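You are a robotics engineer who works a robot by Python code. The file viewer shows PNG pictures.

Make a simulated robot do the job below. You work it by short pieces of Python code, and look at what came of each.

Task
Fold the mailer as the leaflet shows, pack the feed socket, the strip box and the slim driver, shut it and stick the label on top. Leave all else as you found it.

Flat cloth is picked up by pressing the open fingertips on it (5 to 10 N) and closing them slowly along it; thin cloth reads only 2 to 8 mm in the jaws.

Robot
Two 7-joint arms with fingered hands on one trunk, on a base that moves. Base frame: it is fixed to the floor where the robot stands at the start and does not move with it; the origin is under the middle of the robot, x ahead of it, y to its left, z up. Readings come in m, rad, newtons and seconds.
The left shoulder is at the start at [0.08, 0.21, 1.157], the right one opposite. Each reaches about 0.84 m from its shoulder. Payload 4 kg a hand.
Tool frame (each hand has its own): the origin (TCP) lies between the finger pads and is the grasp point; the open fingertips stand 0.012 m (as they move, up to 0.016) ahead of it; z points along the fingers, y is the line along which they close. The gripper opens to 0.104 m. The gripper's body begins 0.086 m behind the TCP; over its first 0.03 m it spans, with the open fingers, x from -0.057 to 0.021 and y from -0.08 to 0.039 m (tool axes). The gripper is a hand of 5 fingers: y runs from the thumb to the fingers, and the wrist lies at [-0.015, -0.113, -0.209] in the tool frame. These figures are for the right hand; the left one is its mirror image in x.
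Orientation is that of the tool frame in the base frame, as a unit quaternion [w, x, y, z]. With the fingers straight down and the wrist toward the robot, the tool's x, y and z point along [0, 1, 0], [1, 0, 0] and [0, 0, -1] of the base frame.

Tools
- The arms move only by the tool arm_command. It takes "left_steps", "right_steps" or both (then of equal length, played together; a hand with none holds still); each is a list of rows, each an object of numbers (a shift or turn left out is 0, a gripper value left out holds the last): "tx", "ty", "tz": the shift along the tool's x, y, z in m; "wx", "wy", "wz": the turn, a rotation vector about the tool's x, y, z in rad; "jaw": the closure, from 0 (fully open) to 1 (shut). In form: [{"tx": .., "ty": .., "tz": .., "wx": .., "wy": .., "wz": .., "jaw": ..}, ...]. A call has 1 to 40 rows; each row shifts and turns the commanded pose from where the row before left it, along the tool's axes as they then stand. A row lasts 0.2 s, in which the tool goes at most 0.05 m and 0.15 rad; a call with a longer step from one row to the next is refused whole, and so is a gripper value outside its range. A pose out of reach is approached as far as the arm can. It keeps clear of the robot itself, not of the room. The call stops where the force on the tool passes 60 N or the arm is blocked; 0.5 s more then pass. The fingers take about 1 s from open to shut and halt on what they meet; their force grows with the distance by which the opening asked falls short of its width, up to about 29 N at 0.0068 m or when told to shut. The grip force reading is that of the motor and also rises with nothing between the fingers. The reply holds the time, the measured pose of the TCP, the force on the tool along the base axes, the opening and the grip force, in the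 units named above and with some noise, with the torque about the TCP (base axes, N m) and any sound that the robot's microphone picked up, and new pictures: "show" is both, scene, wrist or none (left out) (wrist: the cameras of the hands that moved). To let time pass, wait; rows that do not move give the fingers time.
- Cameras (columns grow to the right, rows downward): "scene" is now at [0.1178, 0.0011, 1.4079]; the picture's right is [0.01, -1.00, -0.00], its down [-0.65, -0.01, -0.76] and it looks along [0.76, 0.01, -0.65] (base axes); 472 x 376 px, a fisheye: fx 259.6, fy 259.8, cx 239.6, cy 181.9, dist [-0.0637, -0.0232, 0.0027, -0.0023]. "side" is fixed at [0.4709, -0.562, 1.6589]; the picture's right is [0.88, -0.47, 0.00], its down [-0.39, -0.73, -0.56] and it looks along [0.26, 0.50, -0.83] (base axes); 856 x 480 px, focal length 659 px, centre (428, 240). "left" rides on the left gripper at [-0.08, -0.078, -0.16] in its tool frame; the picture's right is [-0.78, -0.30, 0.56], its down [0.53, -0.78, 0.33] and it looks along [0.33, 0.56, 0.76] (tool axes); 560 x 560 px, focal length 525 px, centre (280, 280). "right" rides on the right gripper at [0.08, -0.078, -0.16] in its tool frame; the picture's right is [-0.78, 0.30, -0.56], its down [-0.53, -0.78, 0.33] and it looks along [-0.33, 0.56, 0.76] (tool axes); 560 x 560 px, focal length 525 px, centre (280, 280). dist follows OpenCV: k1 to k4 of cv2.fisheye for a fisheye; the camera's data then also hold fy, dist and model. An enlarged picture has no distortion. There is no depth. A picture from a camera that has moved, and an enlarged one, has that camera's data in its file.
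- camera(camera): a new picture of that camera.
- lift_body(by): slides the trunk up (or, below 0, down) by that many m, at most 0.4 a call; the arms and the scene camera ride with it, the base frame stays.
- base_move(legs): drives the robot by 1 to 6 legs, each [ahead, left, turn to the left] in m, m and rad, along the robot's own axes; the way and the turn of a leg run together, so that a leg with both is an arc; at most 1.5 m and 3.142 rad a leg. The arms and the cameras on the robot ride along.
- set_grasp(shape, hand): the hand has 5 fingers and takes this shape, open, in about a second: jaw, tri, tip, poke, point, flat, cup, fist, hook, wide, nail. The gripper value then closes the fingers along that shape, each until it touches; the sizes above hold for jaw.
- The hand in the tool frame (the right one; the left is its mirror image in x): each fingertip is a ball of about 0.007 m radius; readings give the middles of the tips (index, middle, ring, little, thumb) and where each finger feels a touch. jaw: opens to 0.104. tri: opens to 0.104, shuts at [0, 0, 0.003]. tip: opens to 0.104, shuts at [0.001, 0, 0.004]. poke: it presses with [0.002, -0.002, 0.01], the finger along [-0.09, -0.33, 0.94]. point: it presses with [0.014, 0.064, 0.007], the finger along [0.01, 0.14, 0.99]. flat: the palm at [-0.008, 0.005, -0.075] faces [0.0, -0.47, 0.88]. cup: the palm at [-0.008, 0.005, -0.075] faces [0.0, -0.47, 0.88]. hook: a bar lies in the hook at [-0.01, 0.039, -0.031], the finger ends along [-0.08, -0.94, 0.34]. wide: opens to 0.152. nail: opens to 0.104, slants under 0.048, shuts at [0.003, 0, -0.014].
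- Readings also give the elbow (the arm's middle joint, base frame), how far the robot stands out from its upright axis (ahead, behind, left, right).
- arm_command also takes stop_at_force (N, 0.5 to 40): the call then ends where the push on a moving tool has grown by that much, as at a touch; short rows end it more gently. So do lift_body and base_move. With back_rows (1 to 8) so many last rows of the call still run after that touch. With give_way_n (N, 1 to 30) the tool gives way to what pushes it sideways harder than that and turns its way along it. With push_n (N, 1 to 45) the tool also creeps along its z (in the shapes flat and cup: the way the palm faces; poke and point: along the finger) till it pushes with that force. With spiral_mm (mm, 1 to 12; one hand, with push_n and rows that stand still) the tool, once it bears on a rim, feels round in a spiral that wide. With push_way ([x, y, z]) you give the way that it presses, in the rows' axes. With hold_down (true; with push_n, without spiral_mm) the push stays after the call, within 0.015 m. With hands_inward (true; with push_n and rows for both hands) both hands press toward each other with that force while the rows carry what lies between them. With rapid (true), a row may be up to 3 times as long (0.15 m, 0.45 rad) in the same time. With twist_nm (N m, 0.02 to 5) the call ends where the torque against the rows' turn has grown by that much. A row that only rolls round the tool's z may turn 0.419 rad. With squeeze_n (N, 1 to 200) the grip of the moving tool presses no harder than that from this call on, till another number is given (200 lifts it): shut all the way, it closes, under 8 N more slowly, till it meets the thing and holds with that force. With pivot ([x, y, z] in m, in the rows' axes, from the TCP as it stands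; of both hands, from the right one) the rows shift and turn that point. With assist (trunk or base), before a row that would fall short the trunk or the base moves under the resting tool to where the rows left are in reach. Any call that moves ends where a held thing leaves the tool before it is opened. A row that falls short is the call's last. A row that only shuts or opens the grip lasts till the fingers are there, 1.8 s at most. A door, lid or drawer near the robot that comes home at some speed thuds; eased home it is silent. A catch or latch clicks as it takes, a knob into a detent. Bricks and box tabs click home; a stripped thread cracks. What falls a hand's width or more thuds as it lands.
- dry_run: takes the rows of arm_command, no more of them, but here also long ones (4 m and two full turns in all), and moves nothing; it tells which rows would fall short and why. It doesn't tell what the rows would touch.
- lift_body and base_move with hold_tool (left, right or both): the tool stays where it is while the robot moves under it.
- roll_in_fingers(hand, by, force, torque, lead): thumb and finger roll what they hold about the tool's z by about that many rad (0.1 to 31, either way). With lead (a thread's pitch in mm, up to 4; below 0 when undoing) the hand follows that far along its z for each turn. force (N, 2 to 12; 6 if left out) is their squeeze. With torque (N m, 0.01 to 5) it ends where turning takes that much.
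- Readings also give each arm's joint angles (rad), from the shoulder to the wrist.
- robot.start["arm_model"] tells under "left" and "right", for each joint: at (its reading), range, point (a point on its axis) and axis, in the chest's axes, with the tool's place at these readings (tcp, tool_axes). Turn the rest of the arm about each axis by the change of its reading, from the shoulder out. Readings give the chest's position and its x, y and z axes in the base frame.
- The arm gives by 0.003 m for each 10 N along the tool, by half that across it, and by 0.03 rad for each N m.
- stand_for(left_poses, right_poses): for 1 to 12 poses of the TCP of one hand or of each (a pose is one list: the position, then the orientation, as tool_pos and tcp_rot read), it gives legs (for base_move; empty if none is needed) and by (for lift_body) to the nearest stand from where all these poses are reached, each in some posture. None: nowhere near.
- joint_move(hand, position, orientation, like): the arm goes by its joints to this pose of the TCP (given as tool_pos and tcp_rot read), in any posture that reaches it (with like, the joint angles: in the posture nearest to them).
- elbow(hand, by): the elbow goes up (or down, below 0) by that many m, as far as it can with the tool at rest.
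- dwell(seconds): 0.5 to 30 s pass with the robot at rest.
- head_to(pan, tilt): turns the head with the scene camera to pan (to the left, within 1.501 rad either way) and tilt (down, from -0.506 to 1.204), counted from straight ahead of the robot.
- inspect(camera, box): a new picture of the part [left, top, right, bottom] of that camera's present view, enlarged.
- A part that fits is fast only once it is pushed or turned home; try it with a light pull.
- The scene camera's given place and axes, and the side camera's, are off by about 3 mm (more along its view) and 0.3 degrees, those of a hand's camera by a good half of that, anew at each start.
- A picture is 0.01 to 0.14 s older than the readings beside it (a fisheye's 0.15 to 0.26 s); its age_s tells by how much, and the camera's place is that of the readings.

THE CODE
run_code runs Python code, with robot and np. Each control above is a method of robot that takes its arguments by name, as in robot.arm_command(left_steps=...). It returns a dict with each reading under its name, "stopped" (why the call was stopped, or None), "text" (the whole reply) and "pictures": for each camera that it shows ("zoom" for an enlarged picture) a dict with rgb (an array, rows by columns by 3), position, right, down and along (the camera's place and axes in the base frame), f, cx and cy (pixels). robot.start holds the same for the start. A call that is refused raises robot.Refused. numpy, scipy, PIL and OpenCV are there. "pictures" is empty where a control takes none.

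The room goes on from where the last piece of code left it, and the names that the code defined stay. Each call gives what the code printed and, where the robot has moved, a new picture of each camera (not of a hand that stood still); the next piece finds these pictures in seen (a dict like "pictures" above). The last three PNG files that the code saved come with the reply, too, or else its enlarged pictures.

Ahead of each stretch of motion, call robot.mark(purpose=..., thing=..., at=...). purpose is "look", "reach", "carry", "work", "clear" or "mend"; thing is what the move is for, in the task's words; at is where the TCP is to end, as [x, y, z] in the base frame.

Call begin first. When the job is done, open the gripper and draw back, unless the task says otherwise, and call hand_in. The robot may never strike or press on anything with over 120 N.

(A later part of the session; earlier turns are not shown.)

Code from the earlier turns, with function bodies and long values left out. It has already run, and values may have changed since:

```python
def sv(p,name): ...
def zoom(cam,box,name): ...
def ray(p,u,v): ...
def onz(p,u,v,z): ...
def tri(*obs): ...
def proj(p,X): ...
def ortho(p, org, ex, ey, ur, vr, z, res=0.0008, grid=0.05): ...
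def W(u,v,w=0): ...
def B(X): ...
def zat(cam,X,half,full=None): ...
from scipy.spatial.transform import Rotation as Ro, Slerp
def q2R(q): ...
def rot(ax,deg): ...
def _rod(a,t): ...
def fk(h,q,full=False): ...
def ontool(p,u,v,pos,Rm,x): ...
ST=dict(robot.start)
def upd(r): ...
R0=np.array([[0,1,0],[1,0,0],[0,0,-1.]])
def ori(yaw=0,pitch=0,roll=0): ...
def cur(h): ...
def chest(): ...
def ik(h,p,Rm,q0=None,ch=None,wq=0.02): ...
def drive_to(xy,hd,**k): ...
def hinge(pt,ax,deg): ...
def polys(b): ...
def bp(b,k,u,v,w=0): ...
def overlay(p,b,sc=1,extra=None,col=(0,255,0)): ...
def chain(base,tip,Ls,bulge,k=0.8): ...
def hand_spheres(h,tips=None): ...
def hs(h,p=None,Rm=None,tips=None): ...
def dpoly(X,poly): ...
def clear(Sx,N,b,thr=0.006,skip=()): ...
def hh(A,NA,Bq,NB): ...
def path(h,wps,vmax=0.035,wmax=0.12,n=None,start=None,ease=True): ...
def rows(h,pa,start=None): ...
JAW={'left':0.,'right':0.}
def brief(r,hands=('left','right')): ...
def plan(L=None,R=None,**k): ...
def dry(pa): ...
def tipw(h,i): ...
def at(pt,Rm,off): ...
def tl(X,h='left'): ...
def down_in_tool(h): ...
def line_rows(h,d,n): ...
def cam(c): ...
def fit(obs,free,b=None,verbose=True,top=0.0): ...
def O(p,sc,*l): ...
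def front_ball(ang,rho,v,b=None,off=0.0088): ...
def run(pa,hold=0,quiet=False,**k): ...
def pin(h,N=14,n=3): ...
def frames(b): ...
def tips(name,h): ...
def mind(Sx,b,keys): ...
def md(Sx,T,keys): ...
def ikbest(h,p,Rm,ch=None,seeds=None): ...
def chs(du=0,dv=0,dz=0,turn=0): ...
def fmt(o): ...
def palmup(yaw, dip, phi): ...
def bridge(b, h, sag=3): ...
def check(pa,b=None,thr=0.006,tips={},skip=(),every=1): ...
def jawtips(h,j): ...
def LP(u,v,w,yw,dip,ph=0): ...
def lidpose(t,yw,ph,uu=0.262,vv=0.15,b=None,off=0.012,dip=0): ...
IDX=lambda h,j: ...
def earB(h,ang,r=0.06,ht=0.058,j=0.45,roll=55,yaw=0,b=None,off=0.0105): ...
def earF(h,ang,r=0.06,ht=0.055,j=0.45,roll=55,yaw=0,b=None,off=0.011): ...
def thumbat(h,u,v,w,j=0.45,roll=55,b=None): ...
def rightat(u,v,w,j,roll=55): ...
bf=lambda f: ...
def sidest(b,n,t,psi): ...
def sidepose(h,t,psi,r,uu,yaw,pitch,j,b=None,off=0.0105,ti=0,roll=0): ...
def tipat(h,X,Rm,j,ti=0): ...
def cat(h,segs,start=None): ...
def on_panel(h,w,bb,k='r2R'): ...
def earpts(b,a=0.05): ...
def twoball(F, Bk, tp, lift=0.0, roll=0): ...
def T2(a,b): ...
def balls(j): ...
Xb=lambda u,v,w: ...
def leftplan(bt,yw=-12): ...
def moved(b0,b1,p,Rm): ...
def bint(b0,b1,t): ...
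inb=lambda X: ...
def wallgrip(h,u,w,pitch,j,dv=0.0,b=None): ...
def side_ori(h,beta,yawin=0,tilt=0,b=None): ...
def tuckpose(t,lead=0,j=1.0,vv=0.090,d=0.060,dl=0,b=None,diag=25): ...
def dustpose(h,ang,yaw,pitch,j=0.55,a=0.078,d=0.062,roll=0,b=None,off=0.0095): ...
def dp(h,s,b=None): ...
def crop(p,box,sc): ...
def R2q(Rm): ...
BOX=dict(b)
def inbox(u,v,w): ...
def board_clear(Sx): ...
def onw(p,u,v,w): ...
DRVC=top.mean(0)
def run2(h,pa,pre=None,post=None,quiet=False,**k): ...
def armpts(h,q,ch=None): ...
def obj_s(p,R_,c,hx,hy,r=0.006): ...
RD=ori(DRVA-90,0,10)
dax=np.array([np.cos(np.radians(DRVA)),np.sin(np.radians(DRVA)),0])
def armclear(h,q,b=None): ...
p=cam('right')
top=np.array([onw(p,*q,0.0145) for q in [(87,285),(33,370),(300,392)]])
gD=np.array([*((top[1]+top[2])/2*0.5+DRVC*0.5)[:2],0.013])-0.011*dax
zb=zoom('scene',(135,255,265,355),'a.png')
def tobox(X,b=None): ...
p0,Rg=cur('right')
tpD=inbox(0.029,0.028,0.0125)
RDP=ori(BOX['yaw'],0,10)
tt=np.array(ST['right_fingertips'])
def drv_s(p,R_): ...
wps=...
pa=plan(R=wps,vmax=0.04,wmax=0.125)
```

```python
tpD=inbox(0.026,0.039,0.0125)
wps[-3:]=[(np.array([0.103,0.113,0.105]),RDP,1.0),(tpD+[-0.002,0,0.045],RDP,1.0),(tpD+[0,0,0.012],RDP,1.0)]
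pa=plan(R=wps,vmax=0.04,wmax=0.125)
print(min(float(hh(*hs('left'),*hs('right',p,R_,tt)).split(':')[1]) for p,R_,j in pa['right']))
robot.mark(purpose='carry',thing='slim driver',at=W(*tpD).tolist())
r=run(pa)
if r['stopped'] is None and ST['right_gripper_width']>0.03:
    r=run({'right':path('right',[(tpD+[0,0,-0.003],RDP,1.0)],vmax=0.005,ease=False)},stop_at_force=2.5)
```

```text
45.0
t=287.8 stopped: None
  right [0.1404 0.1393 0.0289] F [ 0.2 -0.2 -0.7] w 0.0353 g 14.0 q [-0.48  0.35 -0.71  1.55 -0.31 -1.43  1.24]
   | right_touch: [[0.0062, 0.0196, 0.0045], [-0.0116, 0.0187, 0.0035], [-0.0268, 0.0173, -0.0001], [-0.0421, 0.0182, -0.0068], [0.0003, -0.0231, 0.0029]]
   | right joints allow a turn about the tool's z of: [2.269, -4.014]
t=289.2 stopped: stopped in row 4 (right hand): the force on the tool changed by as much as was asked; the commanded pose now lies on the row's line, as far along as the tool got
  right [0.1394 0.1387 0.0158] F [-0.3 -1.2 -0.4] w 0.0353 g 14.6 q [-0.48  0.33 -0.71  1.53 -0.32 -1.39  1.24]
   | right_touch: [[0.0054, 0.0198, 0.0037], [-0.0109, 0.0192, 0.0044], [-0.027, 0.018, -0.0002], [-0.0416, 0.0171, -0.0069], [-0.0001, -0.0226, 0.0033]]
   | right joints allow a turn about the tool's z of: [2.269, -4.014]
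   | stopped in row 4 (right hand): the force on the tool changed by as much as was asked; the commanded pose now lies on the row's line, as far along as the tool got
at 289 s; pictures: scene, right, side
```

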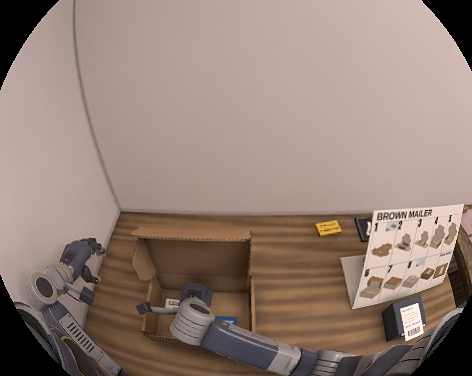

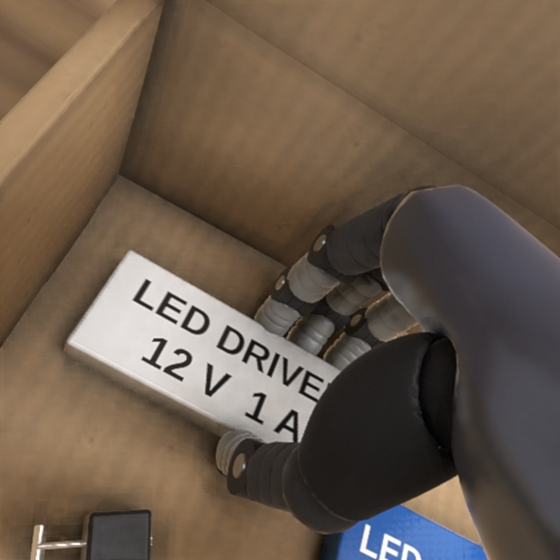

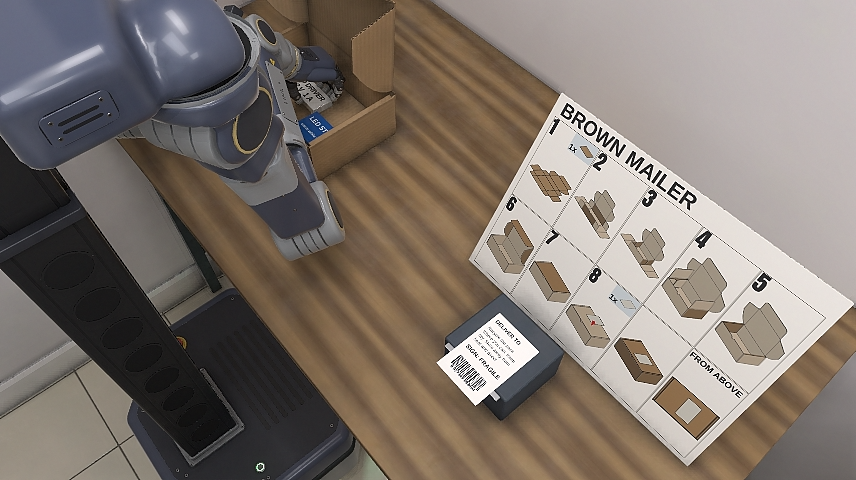

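```python
z1=zoom('scene',(125,215,195,345),'a.png')
z2=zoom('scene',(205,215,275,345),'b.png')
```

```text
at 289 s; pictures: a.png, b.png
```

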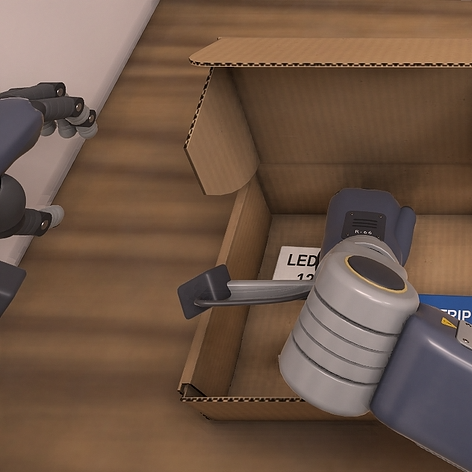

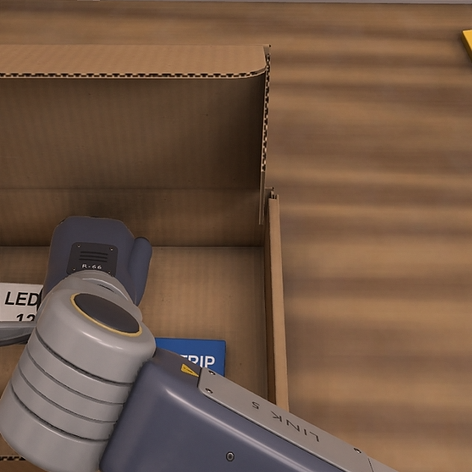

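```python
def lidb(th,tau,dL=None,b=None):
    b=dict(b or BOX); b['back']=float(np.interp(th,[-4.4,10],[84.6,90.5])); b['lid']=th+90-b['back']; b['tuck']=tau
    if dL is not None: b['dustL']=dL
    return b
JS=0.4
def steer(th,tau,d,P,v=0.05,b=None,off=0.0095,j=JS):
    bb=lidb(th,tau,b=b); Rm=ori(bb['yaw'],P); return (at(bp(bb,'tuck',0.343+d,v,-off),Rm,jawtips('right',j)[0]+[0,0,0.001]),Rm,j)
def guide(th,dL,Rm,s=0.10,e=0.045,j=0.5,off=0.0095):
    bb=lidb(th,85,dL); return (at(bp(bb,'dustL',0.1735+s,0.1225+e,-off),Rm,jawtips('left',j)[0]),Rm,j)
def mind(Sx,N,b,skip=(),excl=()):
    m=~np.isin(N,excl); o=clear(Sx[m],N[m],b,1.0,skip); o.sort(key=lambda s:float(s.split(':')[1])); return o[:2]
CH=chs(-0.20,0,0)
res=[]
for yaw in (-20,-35,-50,-65):
  for pit in (0,15,30):
    for rl in (-10,-25,-40):
      for j in (0.1,0.5):
        Rm=ori(yaw,pit,rl); P_=tipat('left',bp(BOX,'base',0.0865+0.0095,0.10,0.068),Rm,j)
        Sx,N=hs('left',P_[0],Rm,jawtips('left',j)); vm=(Sx[:,1]+Sx[:,3]).max()
        c=min((mind(Sx,N,lidb(th,ta),excl=('idx3',))[0] for th,ta in [(45,80),(63,103)]),key=lambda s:float(s.split(':')[1]))
        if vm<0.44: res.append((float(c.split(':')[1]),yaw,pit,rl,j,c,round(vm,3)))
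res.sort(reverse=True)
for x in res[:14]:
    Rm=ori(*x[1:4]); P_=tipat('left',bp(BOX,'base',0.096,0.10,0.068),Rm,x[4]); print(x,fmt(ikbest('left',P_[0],Rm,ch=CH)))
```

```text
(11.0, -50, 0, -25, 0.5, 'back/idx2:11', np.float64(0.439)) [ 0.3   1.25  0.08  0.06  0.68 -1.45 -1.18] e=0.003/0.02 el=[-0.09  0.29  0.31]
(9.0, -50, 0, -10, 0.5, 'back/idx2:9', np.float64(0.407)) [ 0.29  0.96 -0.07  0.67  0.71 -1.48 -1.07] e=0.000/0.00 el=[-0.13  0.28  0.24]
(9.0, -65, 0, -25, 0.5, 'back/idx2:9', np.float64(0.434)) [ 0.28  1.27  0.05  0.06  0.65 -1.51 -1.34] e=0.020/0.12 el=[-0.08  0.28  0.32]
(7.0, -65, 0, -10, 0.5, 'back/idx2:7', np.float64(0.412)) [ 0.26  1.21 -0.    0.21  0.67 -1.48 -1.42] e=0.000/0.00 el=[-0.09  0.28  0.3 ]
(6.0, -35, 0, -10, 0.1, 'back/idx2:6', np.float64(0.402)) [ 0.34  0.75 -0.09  1.03  0.65 -1.45 -0.77] e=0.000/0.00 el=[-0.18  0.27  0.19]
(6.0, -50, 0, -10, 0.1, 'back/idx2:6', np.float64(0.423)) [ 0.34  0.92 -0.08  0.74  0.71 -1.52 -1.08] e=0.000/0.00 el=[-0.14  0.28  0.23]
(5.0, -65, 0, -10, 0.1, 'back/idx2:5', np.float64(0.431)) [ 0.3   1.18 -0.02  0.26  0.68 -1.52 -1.43] e=0.000/0.00 el=[-0.1   0.29  0.29]
(2.0, -20, 0, -10, 0.1, 'sL/th3:2', np.float64(0.372)) [ 0.17  0.62  0.11  1.25  0.42 -1.41 -0.54] e=0.000/0.00 el=[-0.2   0.23  0.17]
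(2.0, -20, 0, -25, 0.1, 'sL/th3:2', np.float64(0.419)) [ 0.34  0.69 -0.01  1.05  0.71 -1.44 -0.51] e=0.000/0.00 el=[-0.19  0.27  0.18]
(2.0, -35, 15, -10, 0.1, 'back/idx2:2', np.float64(0.423)) [ 0.23  0.59  0.23  1.13  0.73 -1.35 -1.  ] e=0.000/0.00 el=[-0.21  0.24  0.17]
(2.0, -35, 0, -10, 0.5, 'sL/th3:2', np.float64(0.391)) [ 0.3   0.8  -0.09  0.95  0.64 -1.41 -0.77] e=0.000/0.00 el=[-0.16  0.27  0.2 ]
(2.0, -35, 0, -25, 0.5, 'sL/th3:2', np.float64(0.432)) [ 0.31  0.95  0.01  0.62  0.75 -1.48 -0.82] e=0.000/0.00 el=[-0.13  0.28  0.24]
(-1.0, -35, 15, -10, 0.5, 'sL/th3:-1', np.float64(0.413)) [ 0.2   0.64  0.22  1.08  0.71 -1.32 -0.98] e=0.000/0.00 el=[-0.19  0.24  0.17]
(-3.0, -35, 30, -10, 0.1, 'back/idx2:-3', np.float64(0.435)) [ 0.37  0.46  0.08  1.1   1.11 -1.15 -1.21] e=0.000/0.00 el=[-0.25  0.25  0.15]
at 289 s; pictures: none, as the robot has not moved
```

```python
for nm in ('WD','DS','DR','SK','TK'):
    v=globals()[nm]
    try:
        print(nm,type(v),len(v))
        for x in v:
            if isinstance(x,tuple) and len(x)==2 and isinstance(x[1],dict):
                (p,Rm,j),bb=x; print('   ',tobox(p,bb).round(3),Ro.from_matrix(Rm@R0.T).as_euler('ZYX',degrees=True).round(0),j,bb['dustL'],bb['dustR'],bb['tuck'])
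            else: print('   ',str(x)[:150].replace('\n',' '))
    except Exception as e: print(nm,e,str(v)[:200])
print('left roll inner',[tobox(onw(z1,*q,0.091)).round(4) for q in [(250,182),(190,383)]],'outer',[tobox(onw(z1,*q,0.091)).round(4) for q in [(238,190),(178,388)]])
print('right roll inner',[tobox(onw(z2,*q,0.091)).round(4) for q in [(268,200),(276,400)]],'outer',[tobox(onw(z2,*q,0.091)).round(4) for q in [(280,200),(288,400)]])
print('flap root L',tobox(onw(z1,258,166,0.092)).round(4))
```

```text
WD <class 'list'> 5
    (array([-0.1092,  0.0453,  0.275 ]), array([[ 0.9037, -0.052 ,  0.4249],        [ 0.4258,  0.0071, -0.9048],        [ 0.044 ,  0.9986,  0.0286]]), 0.4
    (array([-0.1292,  0.1013,  0.277 ]), array([[ 0.8914,  0.142 ,  0.4304],        [ 0.4354, -0.0048, -0.9002],        [-0.1257,  0.9899, -0.0661]]), 0.4
    (array([-0.125,  0.155,  0.225]), array([[ 0.5942,  0.7446,  0.304 ],        [ 0.4815, -0.0266, -0.876 ],        [-0.6442,  0.667 , -0.3743]]), 0.45)
    (array([-0.0829,  0.1762,  0.1751]), array([[ 0.0753,  0.9966,  0.0322],        [ 0.5253, -0.0122, -0.8508],        [-0.8476,  0.081 , -0.5245]]), 0.5
    (array([-0.0769,  0.1392,  0.1631]), array([[ 0.0043,  1.    , -0.0069],        [ 0.5299, -0.0082, -0.848 ],        [-0.848 ,  0.    , -0.5299]]), 0.5
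DS <class 'list'> 6
    (11, 0, 0, 58)
    (35, 3, 0, 58)
    (60, 8, 0, 58)
    (90, 14, 0, 57)
    (115, 20, 0, 55)
    (134, 24, 0, 52)
DR <class 'list'> 7
    (0, 0, 58, 0.062)
    (35, 3, 58, 0.062)
    (60, 8, 58, 0.062)
    (90, 14, 56, 0.062)
    (115, 21, 53, 0.062)
    (135, 28, 50, 0.062)
    (151, 33, 48, 0.062)
SK <class 'dict'> 7
    far
    right
    near
    left
    bnear
    bleft
    pin
TK <class 'list'> 5
    (15, 12, 3)
    (35, 10, 4)
    (55, 6, 4)
    (75, 0, 4)
    (95, -5, 4)
left roll inner [array([0.0713, 0.1273, 0.089 ]), array([-0.0869,  0.1275,  0.089 ])] outer [array([0.0635, 0.1362, 0.089 ]), array([-0.0901,  0.1354,  0.089 ])]
right roll inner [array([ 0.0806, -0.1248,  0.089 ]), array([-0.0635, -0.126 ,  0.089 ])] outer [array([ 0.0806, -0.1348,  0.089 ]), array([-0.0634, -0.1342,  0.089 ])]
flap root L [0.0868 0.1238 0.09  ]
at 289 s; pictures: none, as the robot has not moved
```

```python
p0,Rg=cur('right')
RH=ori(BOX['yaw']+90,30); JH=0.3
def holdpose(dw=0,dv=0,b=None): return (at(bp(b or BOX,'base',-0.006,-0.131+dv,0.089+0.007+dw),RH,jawtips('right',JH)[1]+[0,0,0.001]),RH,JH)
JAW['right']=0.5
wps=[(p0+[-0.002,0,0.04],RDP,0.5),(np.array([0.10,0.115,0.11]),ori(5,2,10),0.55),(np.array([0.06,0.04,0.135]),ori(20,8,5),0.6),(np.array([0.055,-0.04,0.135]),ori(50,18),0.55),(holdpose(0.04,-0.012)[0]+[-0.015,0,0],ori(78,27),0.4),holdpose(0.016)]
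full=path('right',wps,vmax=0.04,wmax=0.13)
check({'right':full},thr=0.018,skip=('table','base'))
dry({'right':full}); JAW['right']=1.0
q=np.array(ST['right_joint angles'])
for p,R_,j in full[::3]+[full[-1]]:
    o=ik('right',p,R_,q0=q); q=o[0]; print(p.round(3),fmt(o))
for du in (-0.1,-0.2):
    o=ik('right',*holdpose()[:2],q0=q,ch=chs(du)); q=o[0]; print(du,fmt(o))
def steer(th,tau,d,P,v=-0.06,b=None,off=0.0095,j=JS):
    bb=lidb(th,tau,b=b); Rm=ori(bb['yaw'],P); return (at(bp(bb,'tuck',0.343+d,v,-off),Rm,jawtips('left',j)[0]+[0,0,0.001]),Rm,j)
CH=chs(-0.2); q=np.array(ST['left_joint angles'])
for nm,P_ in [('park',cur('left'))]+[('dust%d'%a,dustpose('left',a,y,pp)[0]) for a,y,pp in [(80,14,52),(115,21,52),(152,33,48)]]+[(str(s),steer(*s)) for s in [(-4.4,57,0.044,35),(0,88,0.04,35),(45,85,0.037,42),(62,103,0.034,48),(75,100,0.033,48)]]:
    o=ik('left',P_[0],P_[1],q0=q,ch=CH); q=o[0]; print(nm,P_[0].round(3),fmt(o),armpts('left',q,CH)[5].round(3))
```

```text
0 ('r', [0.139, 0.139, 0.037], ['back/ring1:10', 'lid/idx1:16']) cam-cam:70 
1 ('r', [0.131, 0.136, 0.073], []) cam-cam:48 
2 ('r', [0.106, 0.12, 0.104], []) cam-cam:53 
3 ('r', [0.084, 0.094, 0.122], []) cam-cam:89 
4 ('r', [0.064, 0.056, 0.133], []) cam-cam:143 
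5 ('r', [0.059, 0.028, 0.135], []) cam-cam:186 
6 ('r', [0.057, 0.007, 0.135], []) cam-cam:226 
7 ('r', [0.056, -0.012, 0.135], []) cam-palm:246 
8 ('r', [0.055, -0.028, 0.135], []) cam-palm:262 
9 ('r', [0.055, -0.043, 0.135], []) cam-idx1:273 
10 ('r', [0.059, -0.058, 0.133], []) cam-idx1:286 
11 ('r', [0.067, -0.072, 0.13], []) cam-idx1:300 
12 ('r', [0.076, -0.082, 0.125], []) cam-idx1:312 
13 ('r', [0.085, -0.084, 0.119], []) cam-idx1:317 
14 ('r', [0.093, -0.078, 0.105], []) cam-idx1:318 
15 ('r', [0.098, -0.072, 0.097], ['sR/mid3:18', 'r1R/mid3:18']) cam-idx1:318 
dry: every row is in reach
right fingertips at the last pose, as now bent (base frame): [[0.704, 0.16, 0.887], [0.719, 0.163, 0.887], [0.737, 0.164, 0.889], [0.753, 0.159, 0.898], [0.719, 0.117, 0.861]]
[0.139 0.139 0.037] [-0.48  0.36 -0.7   1.57 -0.3  -1.45  1.23] e=0.000/0.00 el=[-0.07 -0.18  0.14]
[0.084 0.094 0.122] [-0.44  0.24 -0.75  2.   -0.37 -1.67  0.96] e=0.000/0.00 el=[-0.1  -0.2   0.13]
[0.057 0.007 0.135] [-0.44 -0.28 -0.39  2.38 -0.25 -1.27  0.23] e=0.000/0.00 el=[-0.24 -0.26  0.14]
[ 0.055 -0.043  0.135] [-0.39 -0.48  0.13  2.42  0.61 -1.13 -0.63] e=0.000/0.00 el=[-0.3  -0.27  0.17]
[ 0.076 -0.082  0.125] [-0.22 -0.2   0.45  2.13  1.18 -1.65 -1.18] e=0.000/0.00 el=[-0.23 -0.22  0.14]
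[ 0.098 -0.072  0.097] [-0.21  0.04  0.45  1.78  1.21 -1.9  -1.43] e=0.000/0.00 el=[-0.16 -0.2   0.13]
[ 0.098 -0.072  0.097] [-0.21  0.04  0.45  1.78  1.21 -1.9  -1.43] e=0.000/0.00 el=[-0.16 -0.2   0.13]
-0.1 [-0.13  0.36  0.4   1.39  1.06 -1.89 -1.54] e=0.000/0.00 el=[-0.17 -0.19  0.14]
-0.2 [-0.03  0.7   0.34  0.9   0.94 -1.79 -1.67] e=0.000/0.00 el=[-0.18 -0.2   0.19]
park [0.154 0.35  0.17 ] [ 0.45  0.49 -0.    1.64  0.4  -1.21 -0.4 ] e=0.000/0.00 el=[-0.24  0.26  0.15] [-0.024  0.366  0.328]
dust80 [0.135 0.253 0.149] [ 0.41  0.05 -0.    1.67  1.35 -0.66 -1.31] e=0.000/0.00 el=[-0.36  0.21  0.13] [-0.09   0.323  0.189]
dust115 [0.136 0.217 0.149] [ 0.39  0.07 -0.03  1.64  1.39 -0.74 -1.34] e=0.000/0.00 el=[-0.35  0.21  0.13] [-0.079  0.314  0.189]
dust152 [0.16  0.189 0.149] [ 0.4   0.26 -0.06  1.49  1.34 -0.94 -1.28] e=0.000/0.00 el=[-0.3   0.23  0.13] [-0.026  0.326  0.205]
(-4.4, 57, 0.044, 35) [0.159 0.045 0.274] [-0.31  0.53 -0.19  1.81 -0.45 -1.2   0.44] e=0.000/0.00 el=[-0.22  0.17  0.16] [-0.054  0.059  0.38 ]
(0, 88, 0.04, 35) [0.133 0.045 0.251] [-0.32  0.42 -0.21  1.89 -0.51 -1.17  0.48] e=0.000/0.00 el=[-0.26  0.18  0.14] [-0.08   0.059  0.357]
(45, 85, 0.037, 42) [0.014 0.044 0.17 ] [-0.45 -0.17 -0.31  2.06 -1.08 -0.9   0.96] e=0.000/0.00 el=[-0.42  0.25  0.13] [-0.21   0.058  0.25 ]
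(62, 103, 0.034, 48) [0.003 0.044 0.113] [-0.53 -0.3  -0.25  1.87 -1.51 -0.79  1.47] e=0.000/0.00 el=[-0.44  0.27  0.15] [-0.228  0.058  0.168]
(75, 100, 0.033, 48) [-0.005  0.044  0.075] [-0.56 -0.32 -0.24  1.76 -1.64 -0.8   1.66] e=0.000/0.00 el=[-0.45  0.27  0.15] [-0.237  0.058  0.131]
at 289 s; pictures: scene, side
```

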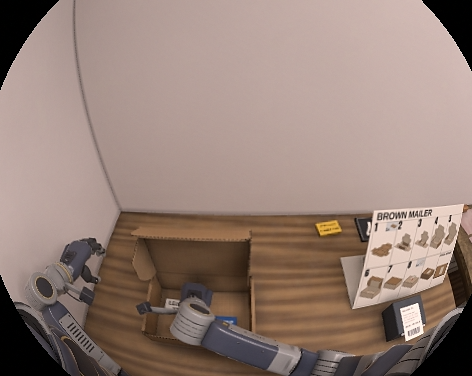

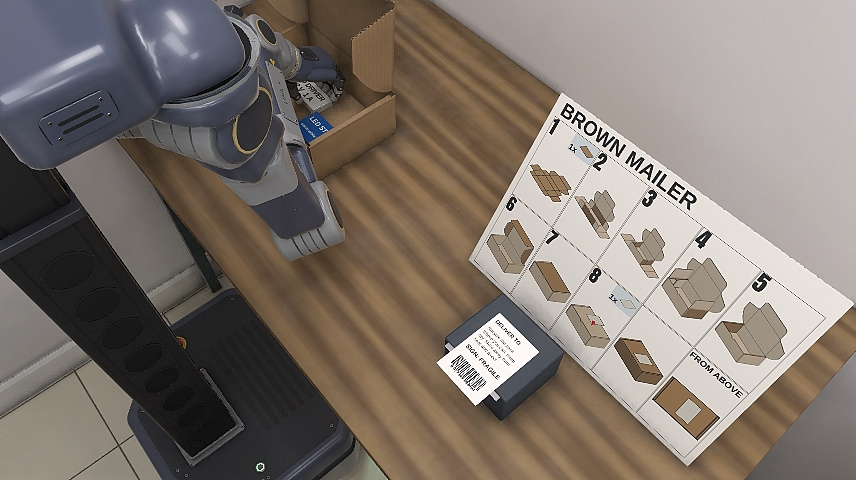

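```python
JAW['right']=0.5
wps[-1]=holdpose(0.022,-0.002)
full=path('right',wps,vmax=0.04,wmax=0.13)
k=3
robot.mark(purpose='clear',thing='slim driver',at=W(*full[k-1][0]).tolist())
r=run2('right',full[:k],pre=0.5)
robot.mark(purpose='reach',thing='mailer',at=W(*holdpose()[0]).tolist())
r=run2('right',full[k:],squeeze_n=200)
zin=zoom('scene',(135,255,265,355),'a.png')
r=upd(robot.base_move(legs=[[-0.2,0,0]],hold_tool='both')); brief(r)
print(B([*ST['robot x, y, heading'][:2],0.78]))
p=cam('right'); sv(overlay(p,BOX,2),'b.png')
```

```text
t=291.5 stopped: None
  right [0.1094 0.1185 0.105 ] F [-0.5  1.5  1. ] w 0.0466 g 0.0 q [-0.48  0.35 -0.71  1.84 -0.31 -1.66  1.1 ]
   | right joints allow a turn about the tool's z of: [0.524, -4.363]
t=294.5 stopped: None
  right [ 0.0947 -0.0717  0.102 ] F [0.3 0.7 0.4] w 0.0727 g 0.0 q [-0.26  0.04  0.51  1.82  1.22 -1.91 -1.41]
   | right joints allow a turn about the tool's z of: [2.618, -0.175]
t=299.4 stopped: None
  left [0.156  0.3488 0.1699] F [0.3 0.1 0.6] w 0.0502 g 0.0 q [ 0.47  0.48 -0.03  1.66  0.4  -1.21 -0.39]
  right [ 0.0968 -0.074   0.1029] F [ 0.7  0.4 -0.1] w 0.0731 g 0.1 q [-0.07  0.7   0.4   1.    0.92 -1.85 -1.61]
[-0.4311 -0.004  -0.001 ]
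at 299 s; pictures: scene, right, side, a.png, b.png
```

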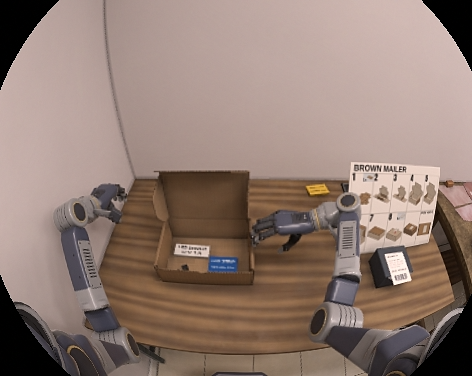

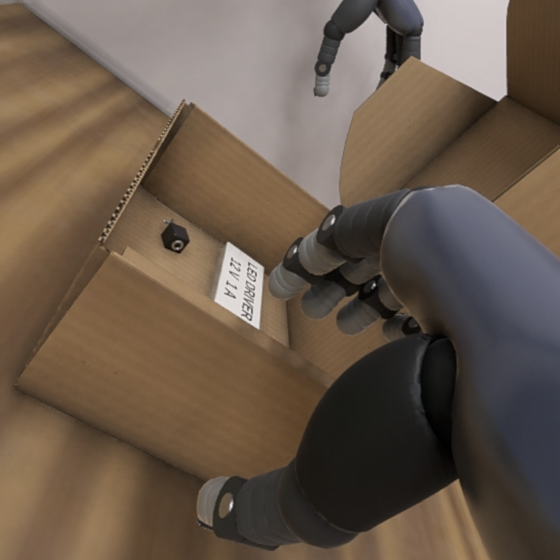

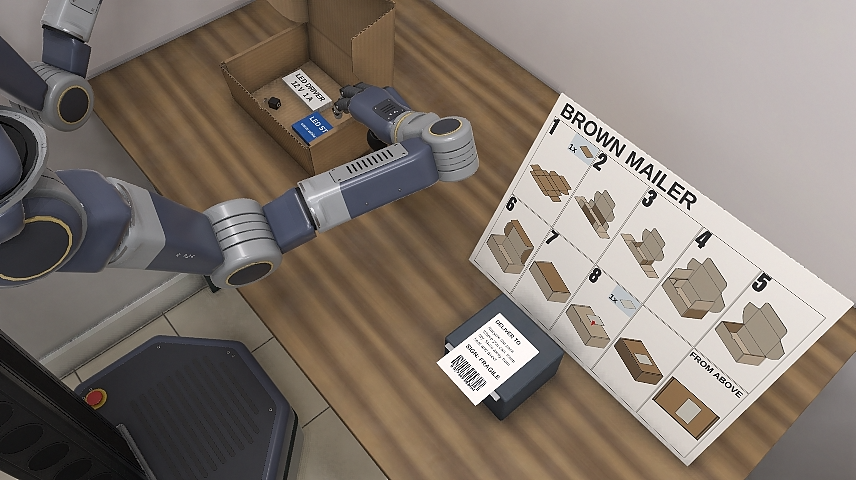

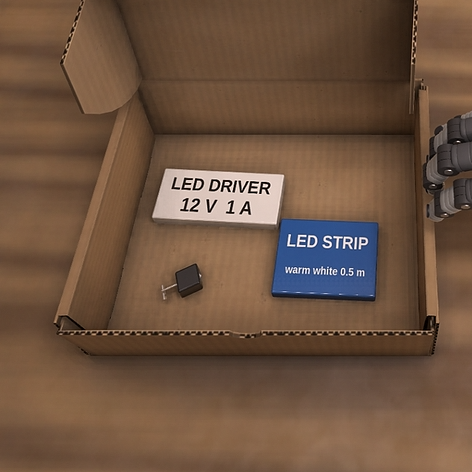

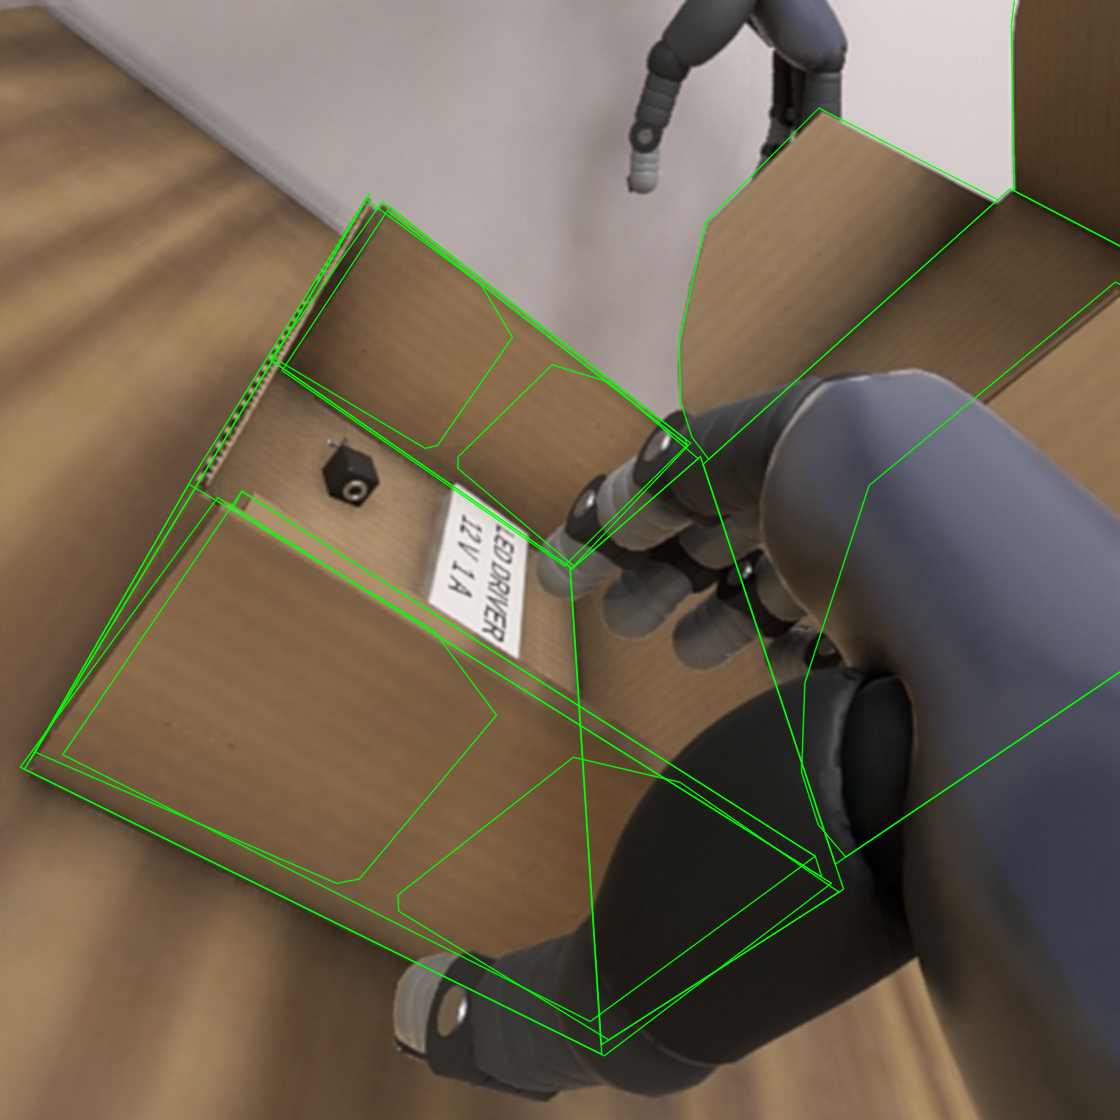

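```python
zr=zoom('right',(85,215,335,465),'a.png')
zq=zoom('scene',(140,160,280,300),'b.png')
DL=[(80,14,52),(100,18,52),(118,22,52),(136,28,50),(153,33,48)]
dp=[dustpose('left',a,y,pp) for a,y,pp in DL]
for (P_,bb) in dp: print(P_[0].round(3),clear(*hs('left',P_[0],P_[1],jawtips('left',P_[2])),bb,0.014))
```

```text
[0.135 0.253 0.149] ['dustL/idx2:-1']
[0.132 0.233 0.149] ['dustL/idx2:2']
[0.137 0.215 0.149] ['dustL/idx3:3']
[0.147 0.199 0.149] ['dustL/idx3:2']
[0.161 0.188 0.149] ['lid/ring3:13', 'dustL/mid3:0']
at 299 s; pictures: a.png, b.png
```

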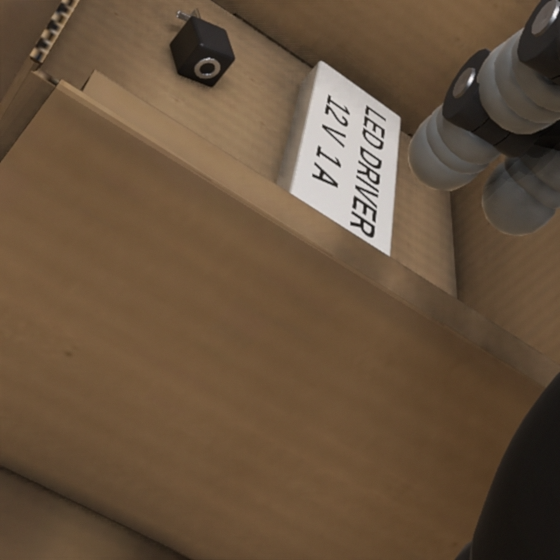

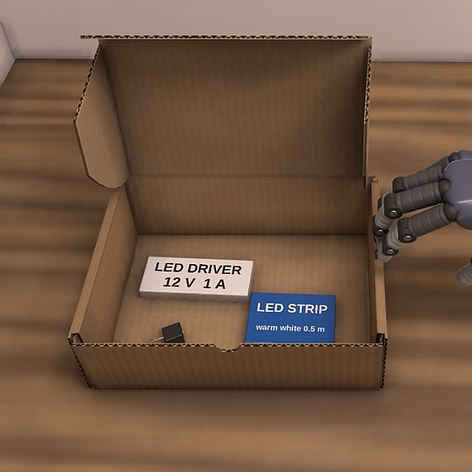

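```python
for w in (0.089,0.091): print(w,'outer',[tobox(onw(zr,*q,w)).round(4) for q in [(60,90),(540,388)]],'inner',[tobox(onw(zr,*q,w)).round(4) for q in [(97,70),(555,362)]])
print('bottom',[tobox(onw(zr,*q,0.001)).round(4) for q in [(0,467),(185,558)]])
print('scene',[tobox(onw(zq,*q,0.091)).round(4) for q in [(376,333),(387,333),(371,185),(379,185)]])
print('tips',[tobox(tipw('right',i)).round(4) for i in range(5)])
```

```text
0.089 outer [array([-0.0853, -0.1352,  0.087 ]), array([ 0.0275, -0.1346,  0.087 ])] inner [array([-0.0811, -0.1225,  0.087 ]), array([ 0.0336, -0.1222,  0.087 ])]
0.091 outer [array([-0.0855, -0.1385,  0.089 ]), array([ 0.0253, -0.1378,  0.089 ])] inner [array([-0.0814, -0.1259,  0.089 ]), array([ 0.0312, -0.1256,  0.089 ])]
bottom [array([-0.0489, -0.1347, -0.001 ]), array([-0.0021, -0.1347, -0.001 ])]
scene [array([-0.0858, -0.125 ,  0.089 ]), array([-0.0857, -0.1343,  0.089 ]), array([ 0.0783, -0.125 ,  0.089 ]), array([ 0.0783, -0.1331,  0.089 ])]
tips [array([-0.024 , -0.1335,  0.1188]), array([-0.0069, -0.1331,  0.119 ]), array([ 0.0098, -0.1344,  0.1236]), array([ 0.0239, -0.1411,  0.1341]), array([-0.0185, -0.2092,  0.0766])]
at 299 s; pictures: none, as the robot has not moved
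```

```python
pL,RL=cur('left')
P0=dustpose('left',72,14,52)[0]
Lw=[((pL+P0[0])/2+[-0.012,0,0],ori(-8,38),0.53),P0]
Rw=[holdpose(0.008,0.0),holdpose(0.001,0.0)]
pa=plan(L=Lw,R=Rw,vmax=0.03,wmax=0.12)
check(pa,thr=0.012,skip=('table','base')); dry(pa)
robot.mark(purpose='reach',thing='mailer',at=W(*P0[0]).tolist())
r=run(pa)
r=pin('right',26)
print([tobox(tipw('right',i)).round(4) for i in range(5)])
```

```text
0 ('l', [0.151, 0.343, 0.169], []) ('r', [0.097, -0.074, 0.101], []) cam-idx1:313 
1 ('l', [0.142, 0.331, 0.166], []) ('r', [0.097, -0.073, 0.098], []) cam-idx1:309 
2 ('l', [0.137, 0.318, 0.162], []) ('r', [0.098, -0.073, 0.094], []) cam-idx2:304 
3 ('l', [0.135, 0.303, 0.159], []) ('r', [0.098, -0.072, 0.091], ['sR/mid3:12', 'r1R/mid3:12']) cam-idx2:298 
4 ('l', [0.135, 0.287, 0.155], []) ('r', [0.098, -0.072, 0.087], ['sR/mid3:8', 'r1R/mid3:8', 'r2R/mid3:9']) cam-idx2:290 
5 ('l', [0.137, 0.27, 0.151], []) ('r', [0.098, -0.072, 0.083], ['eFR/idx3:10', 'sR/mid3:5', 'r1R/mid3:5', 'r2R/mid3:5']) cam-idx2:280 
6 ('l', [0.138, 0.261, 0.149], []) ('r', [0.098, -0.072, 0.082], ['eFR/idx3:8', 'sR/mid3:3', 'r1R/mid3:3', 'r2R/mid3:4']) cam-idx2:274 
dry: every row is in reach
left fingertips at the last pose, as now bent (base frame): [[0.703, 0.467, 0.954], [0.703, 0.484, 0.954], [0.7, 0.501, 0.956], [0.693, 0.516, 0.966], [0.661, 0.474, 0.902]]
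right fingertips at the last pose, as now bent (base frame): [[0.699, 0.177, 0.88], [0.715, 0.181, 0.88], [0.732, 0.184, 0.884], [0.747, 0.181, 0.895], [0.722, 0.105, 0.837]]
t=301.3 stopped: None
  left [0.1385 0.26   0.1469] F [-0.6  0.   0.1] w 0.0474 g 0.0 q [ 0.47  0.06 -0.04  1.66  1.36 -0.69 -1.31]
  right [ 0.0992 -0.0727  0.0815] F [-0.   0.4 -0.7] w 0.0731 g 0.0 q [-0.06  0.7   0.4   0.92  0.91 -1.82 -1.67]
   | left joints allow a turn about the tool's z of: [5.236, -0.349]
   | right joints allow a turn about the tool's z of: [4.712, -1.396]
t=302.4 stopped: None
  right [ 0.0989 -0.0722  0.0724] F [-0.4 -2.  14. ] w 0.0766 g 0.0 q [-0.05  0.7   0.4   0.87  0.92 -1.8  -1.72]
   | left_mean force: [-0.18, -0.08, -0.08]
   | right_mean force: [-0.14, -1.47, 9.41]
   | right_still pressing with: 26
   | right_touch: [[0.006, 0.0459, 0.008], [-0.0109, 0.0466, 0.0094], -, -, -]
   | right joints allow a turn about the tool's z of: [4.712, -1.222]
[array([-0.022 , -0.128 ,  0.0921]), array([-0.0057, -0.1281,  0.0924]), array([ 0.0114, -0.133 ,  0.0943]), array([ 0.0254, -0.1398,  0.1047]), array([-0.0149, -0.2079,  0.0442])]
at 302 s; pictures: scene, right, left, side
```

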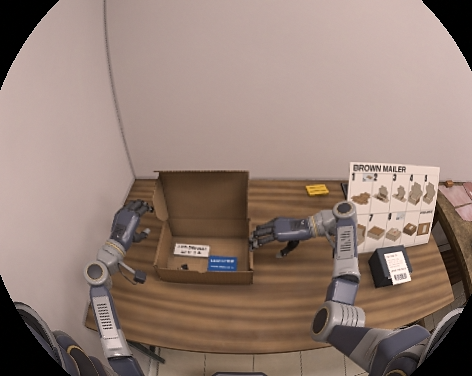

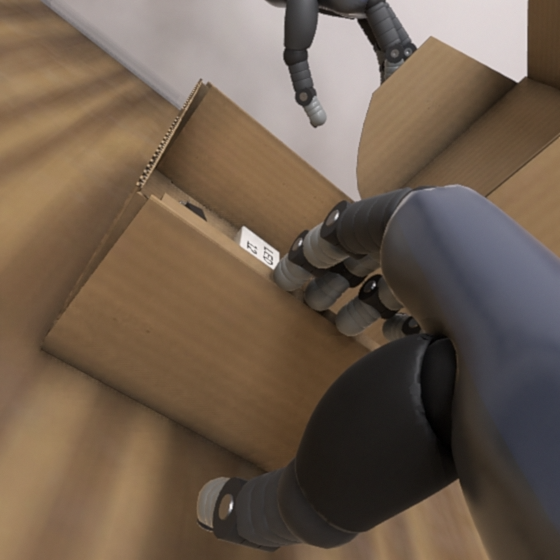

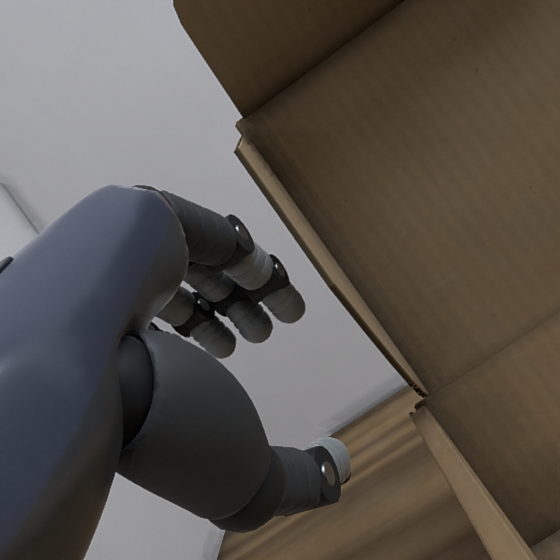

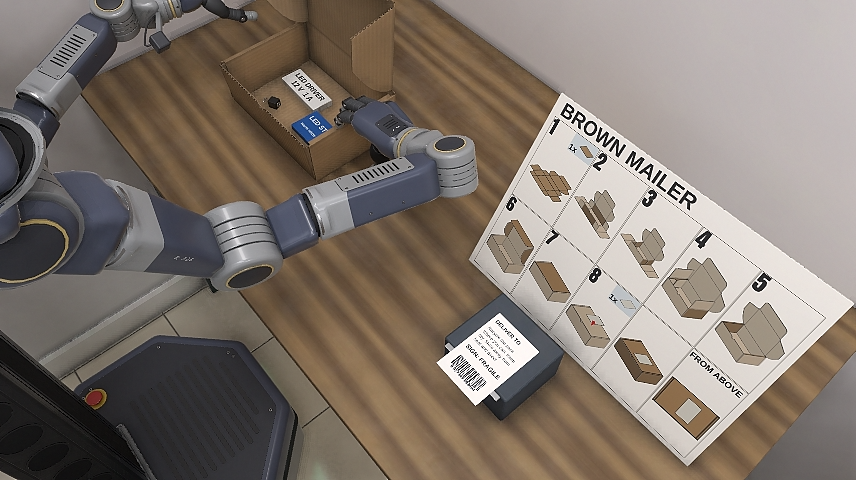

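```python
r=robot.inspect(camera='left',box=[300,260,560,520]); zl=r['pictures']['zoom']; print(r['text'][:900])
sv(overlay(zl,BOX,2),'a.png')
z=zoom('right',(130,170,400,440),'c.png'); sv(overlay(z,BOX,2),'b.png')
```

```text
2.15 times; it has an f, cx and cy of its own
at 302 s; pictures: a.png, c.png, b.png
```

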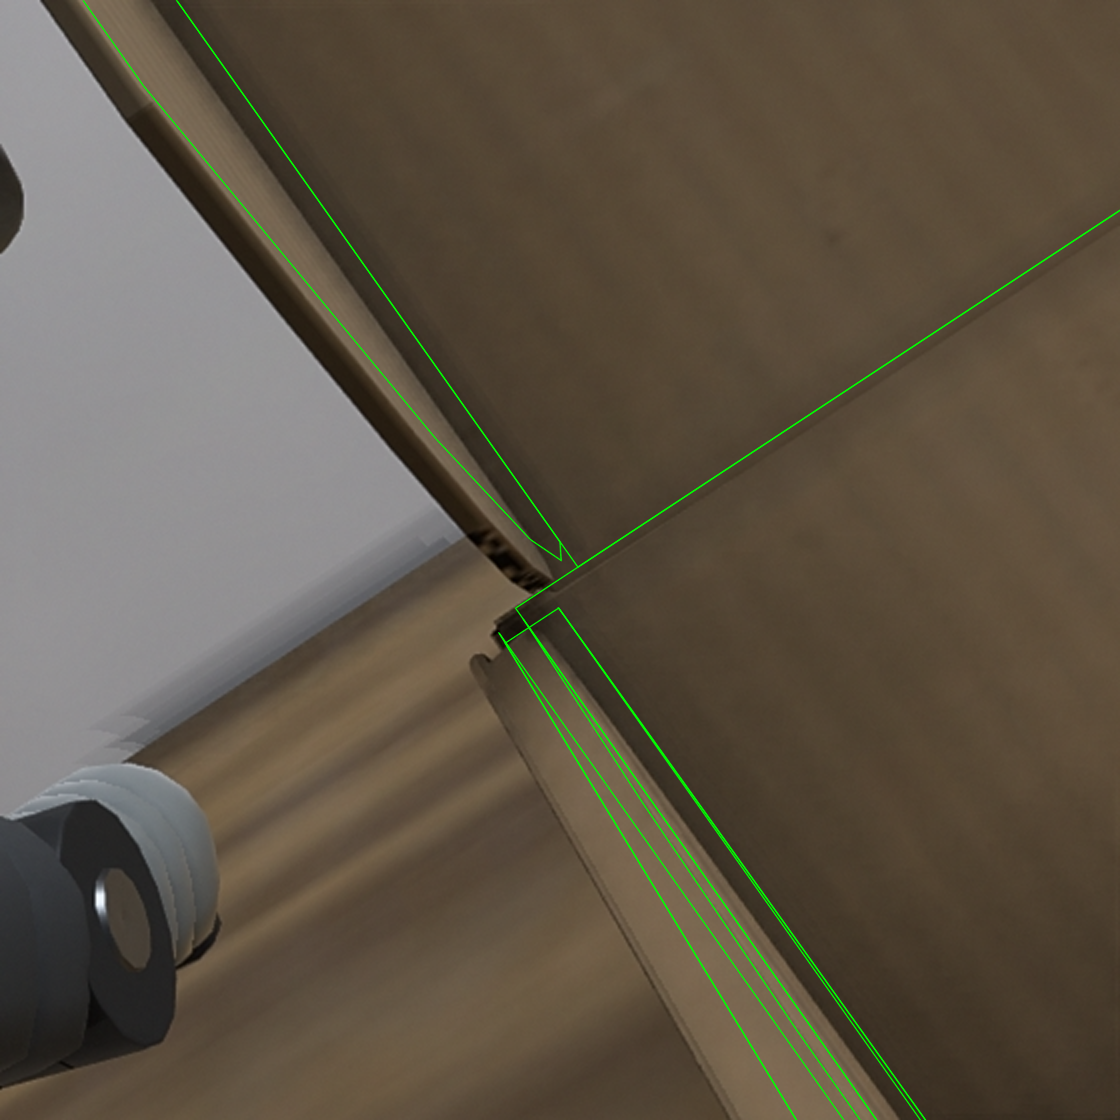

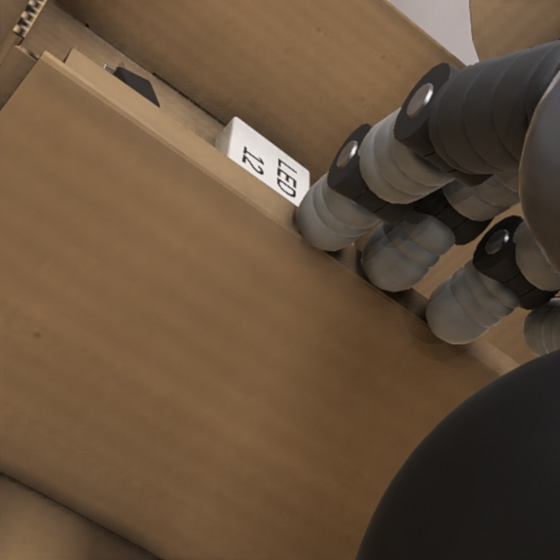

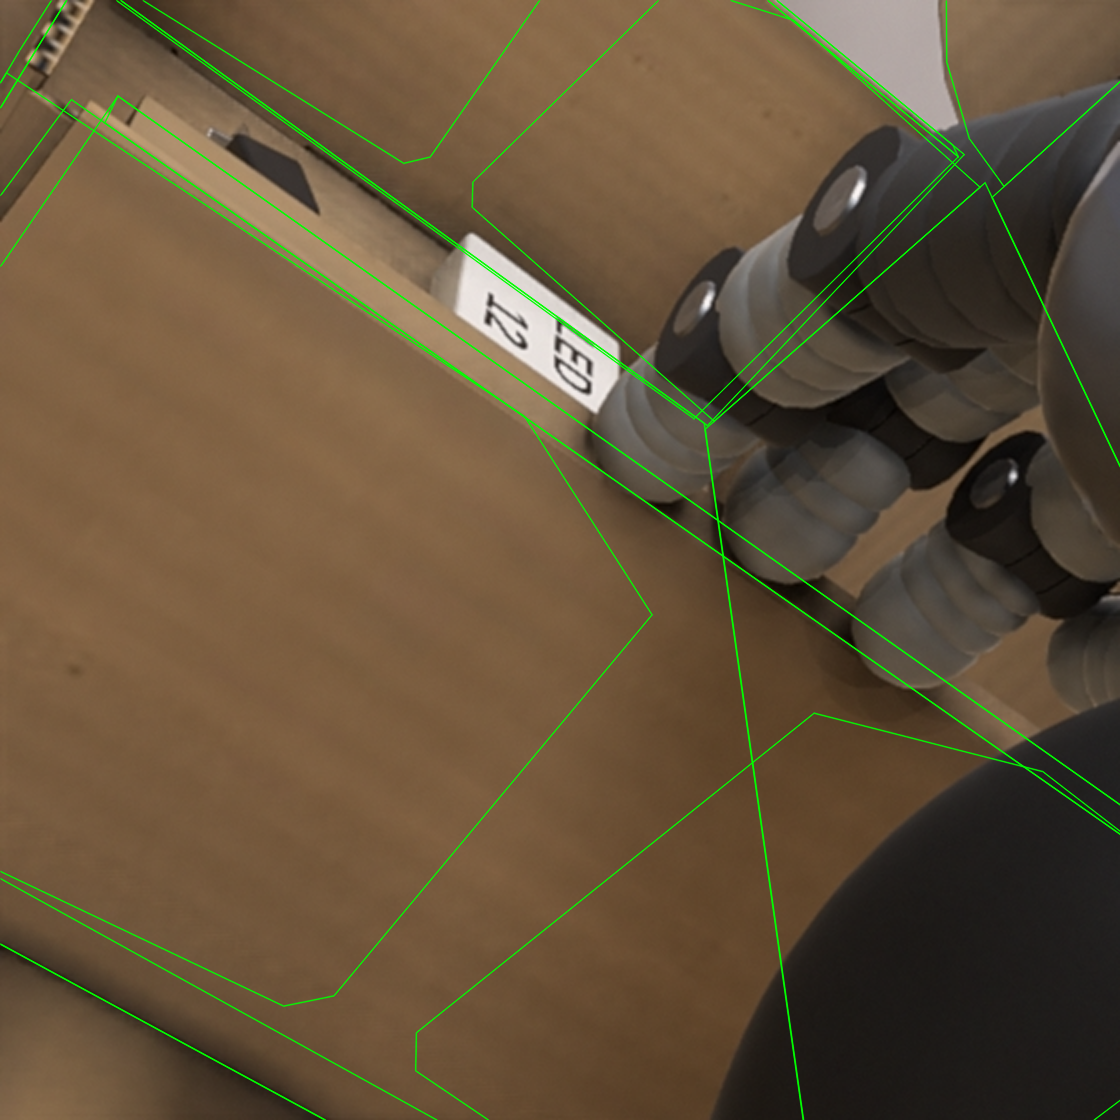

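```python
BOX['v']+=0.003
DL=[(86,15,52),(102,18,52),(120,22,52),(137,28,50),(152,33,48)]
dp=[dustpose('left',a,y,pp)[0] for a,y,pp in DL]
pa=plan(L=dp,vmax=0.014,wmax=0.08)
robot.mark(purpose='work',thing='mailer',at=W(*dp[-1][0]).tolist())
r=run(pa,hold=1); brief(r,['right'])
print([tobox(tipw('right',i)).round(4) for i in range(3)])
b=dict(BOX); b['dustL']=152
p=cam('right'); sv(overlay(p,b,2),'a.png'); p=cam('left'); sv(overlay(p,b,2),'b.png')
```

```text
t=304.5 stopped: None
  left [0.1585 0.1954 0.152 ] F [-1.6  3.4  0.6] w 0.0466 g 0.1 q [ 0.44  0.26 -0.08  1.5   1.35 -0.95 -1.27]
   | left_touch: [[-0.0099, 0.0311, 0.0121], -, -, -, -]
   | right_still pressing with: 26
   | right_touch: [[0.0057, 0.0417, 0.008], [-0.0094, 0.0441, 0.0112], -, -, -]
   | left joints allow a turn about the tool's z of: [2.793, -0.698]
   | heard: click, click
t=304.5 stopped: None
  right [ 0.0979 -0.0709  0.0745] F [ 0.5  2.1 28.9] w 0.0741 g 0.0 q [-0.04  0.7   0.4   0.85  0.94 -1.8  -1.74]
   | left_touch: [[-0.0099, 0.0311, 0.0121], -, -, -, -]
   | right_still pressing with: 26
   | right_touch: [[0.0057, 0.0417, 0.008], [-0.0094, 0.0441, 0.0112], -, -, -]
   | left joints allow a turn about the tool's z of: [2.793, -0.698]
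   | heard: click, click
[array([-0.0221, -0.135 ,  0.0918]), array([-0.0066, -0.133 ,  0.0934]), array([ 0.01  , -0.1353,  0.0976])]
at 304 s; pictures: scene, left, side, a.png, b.png
```

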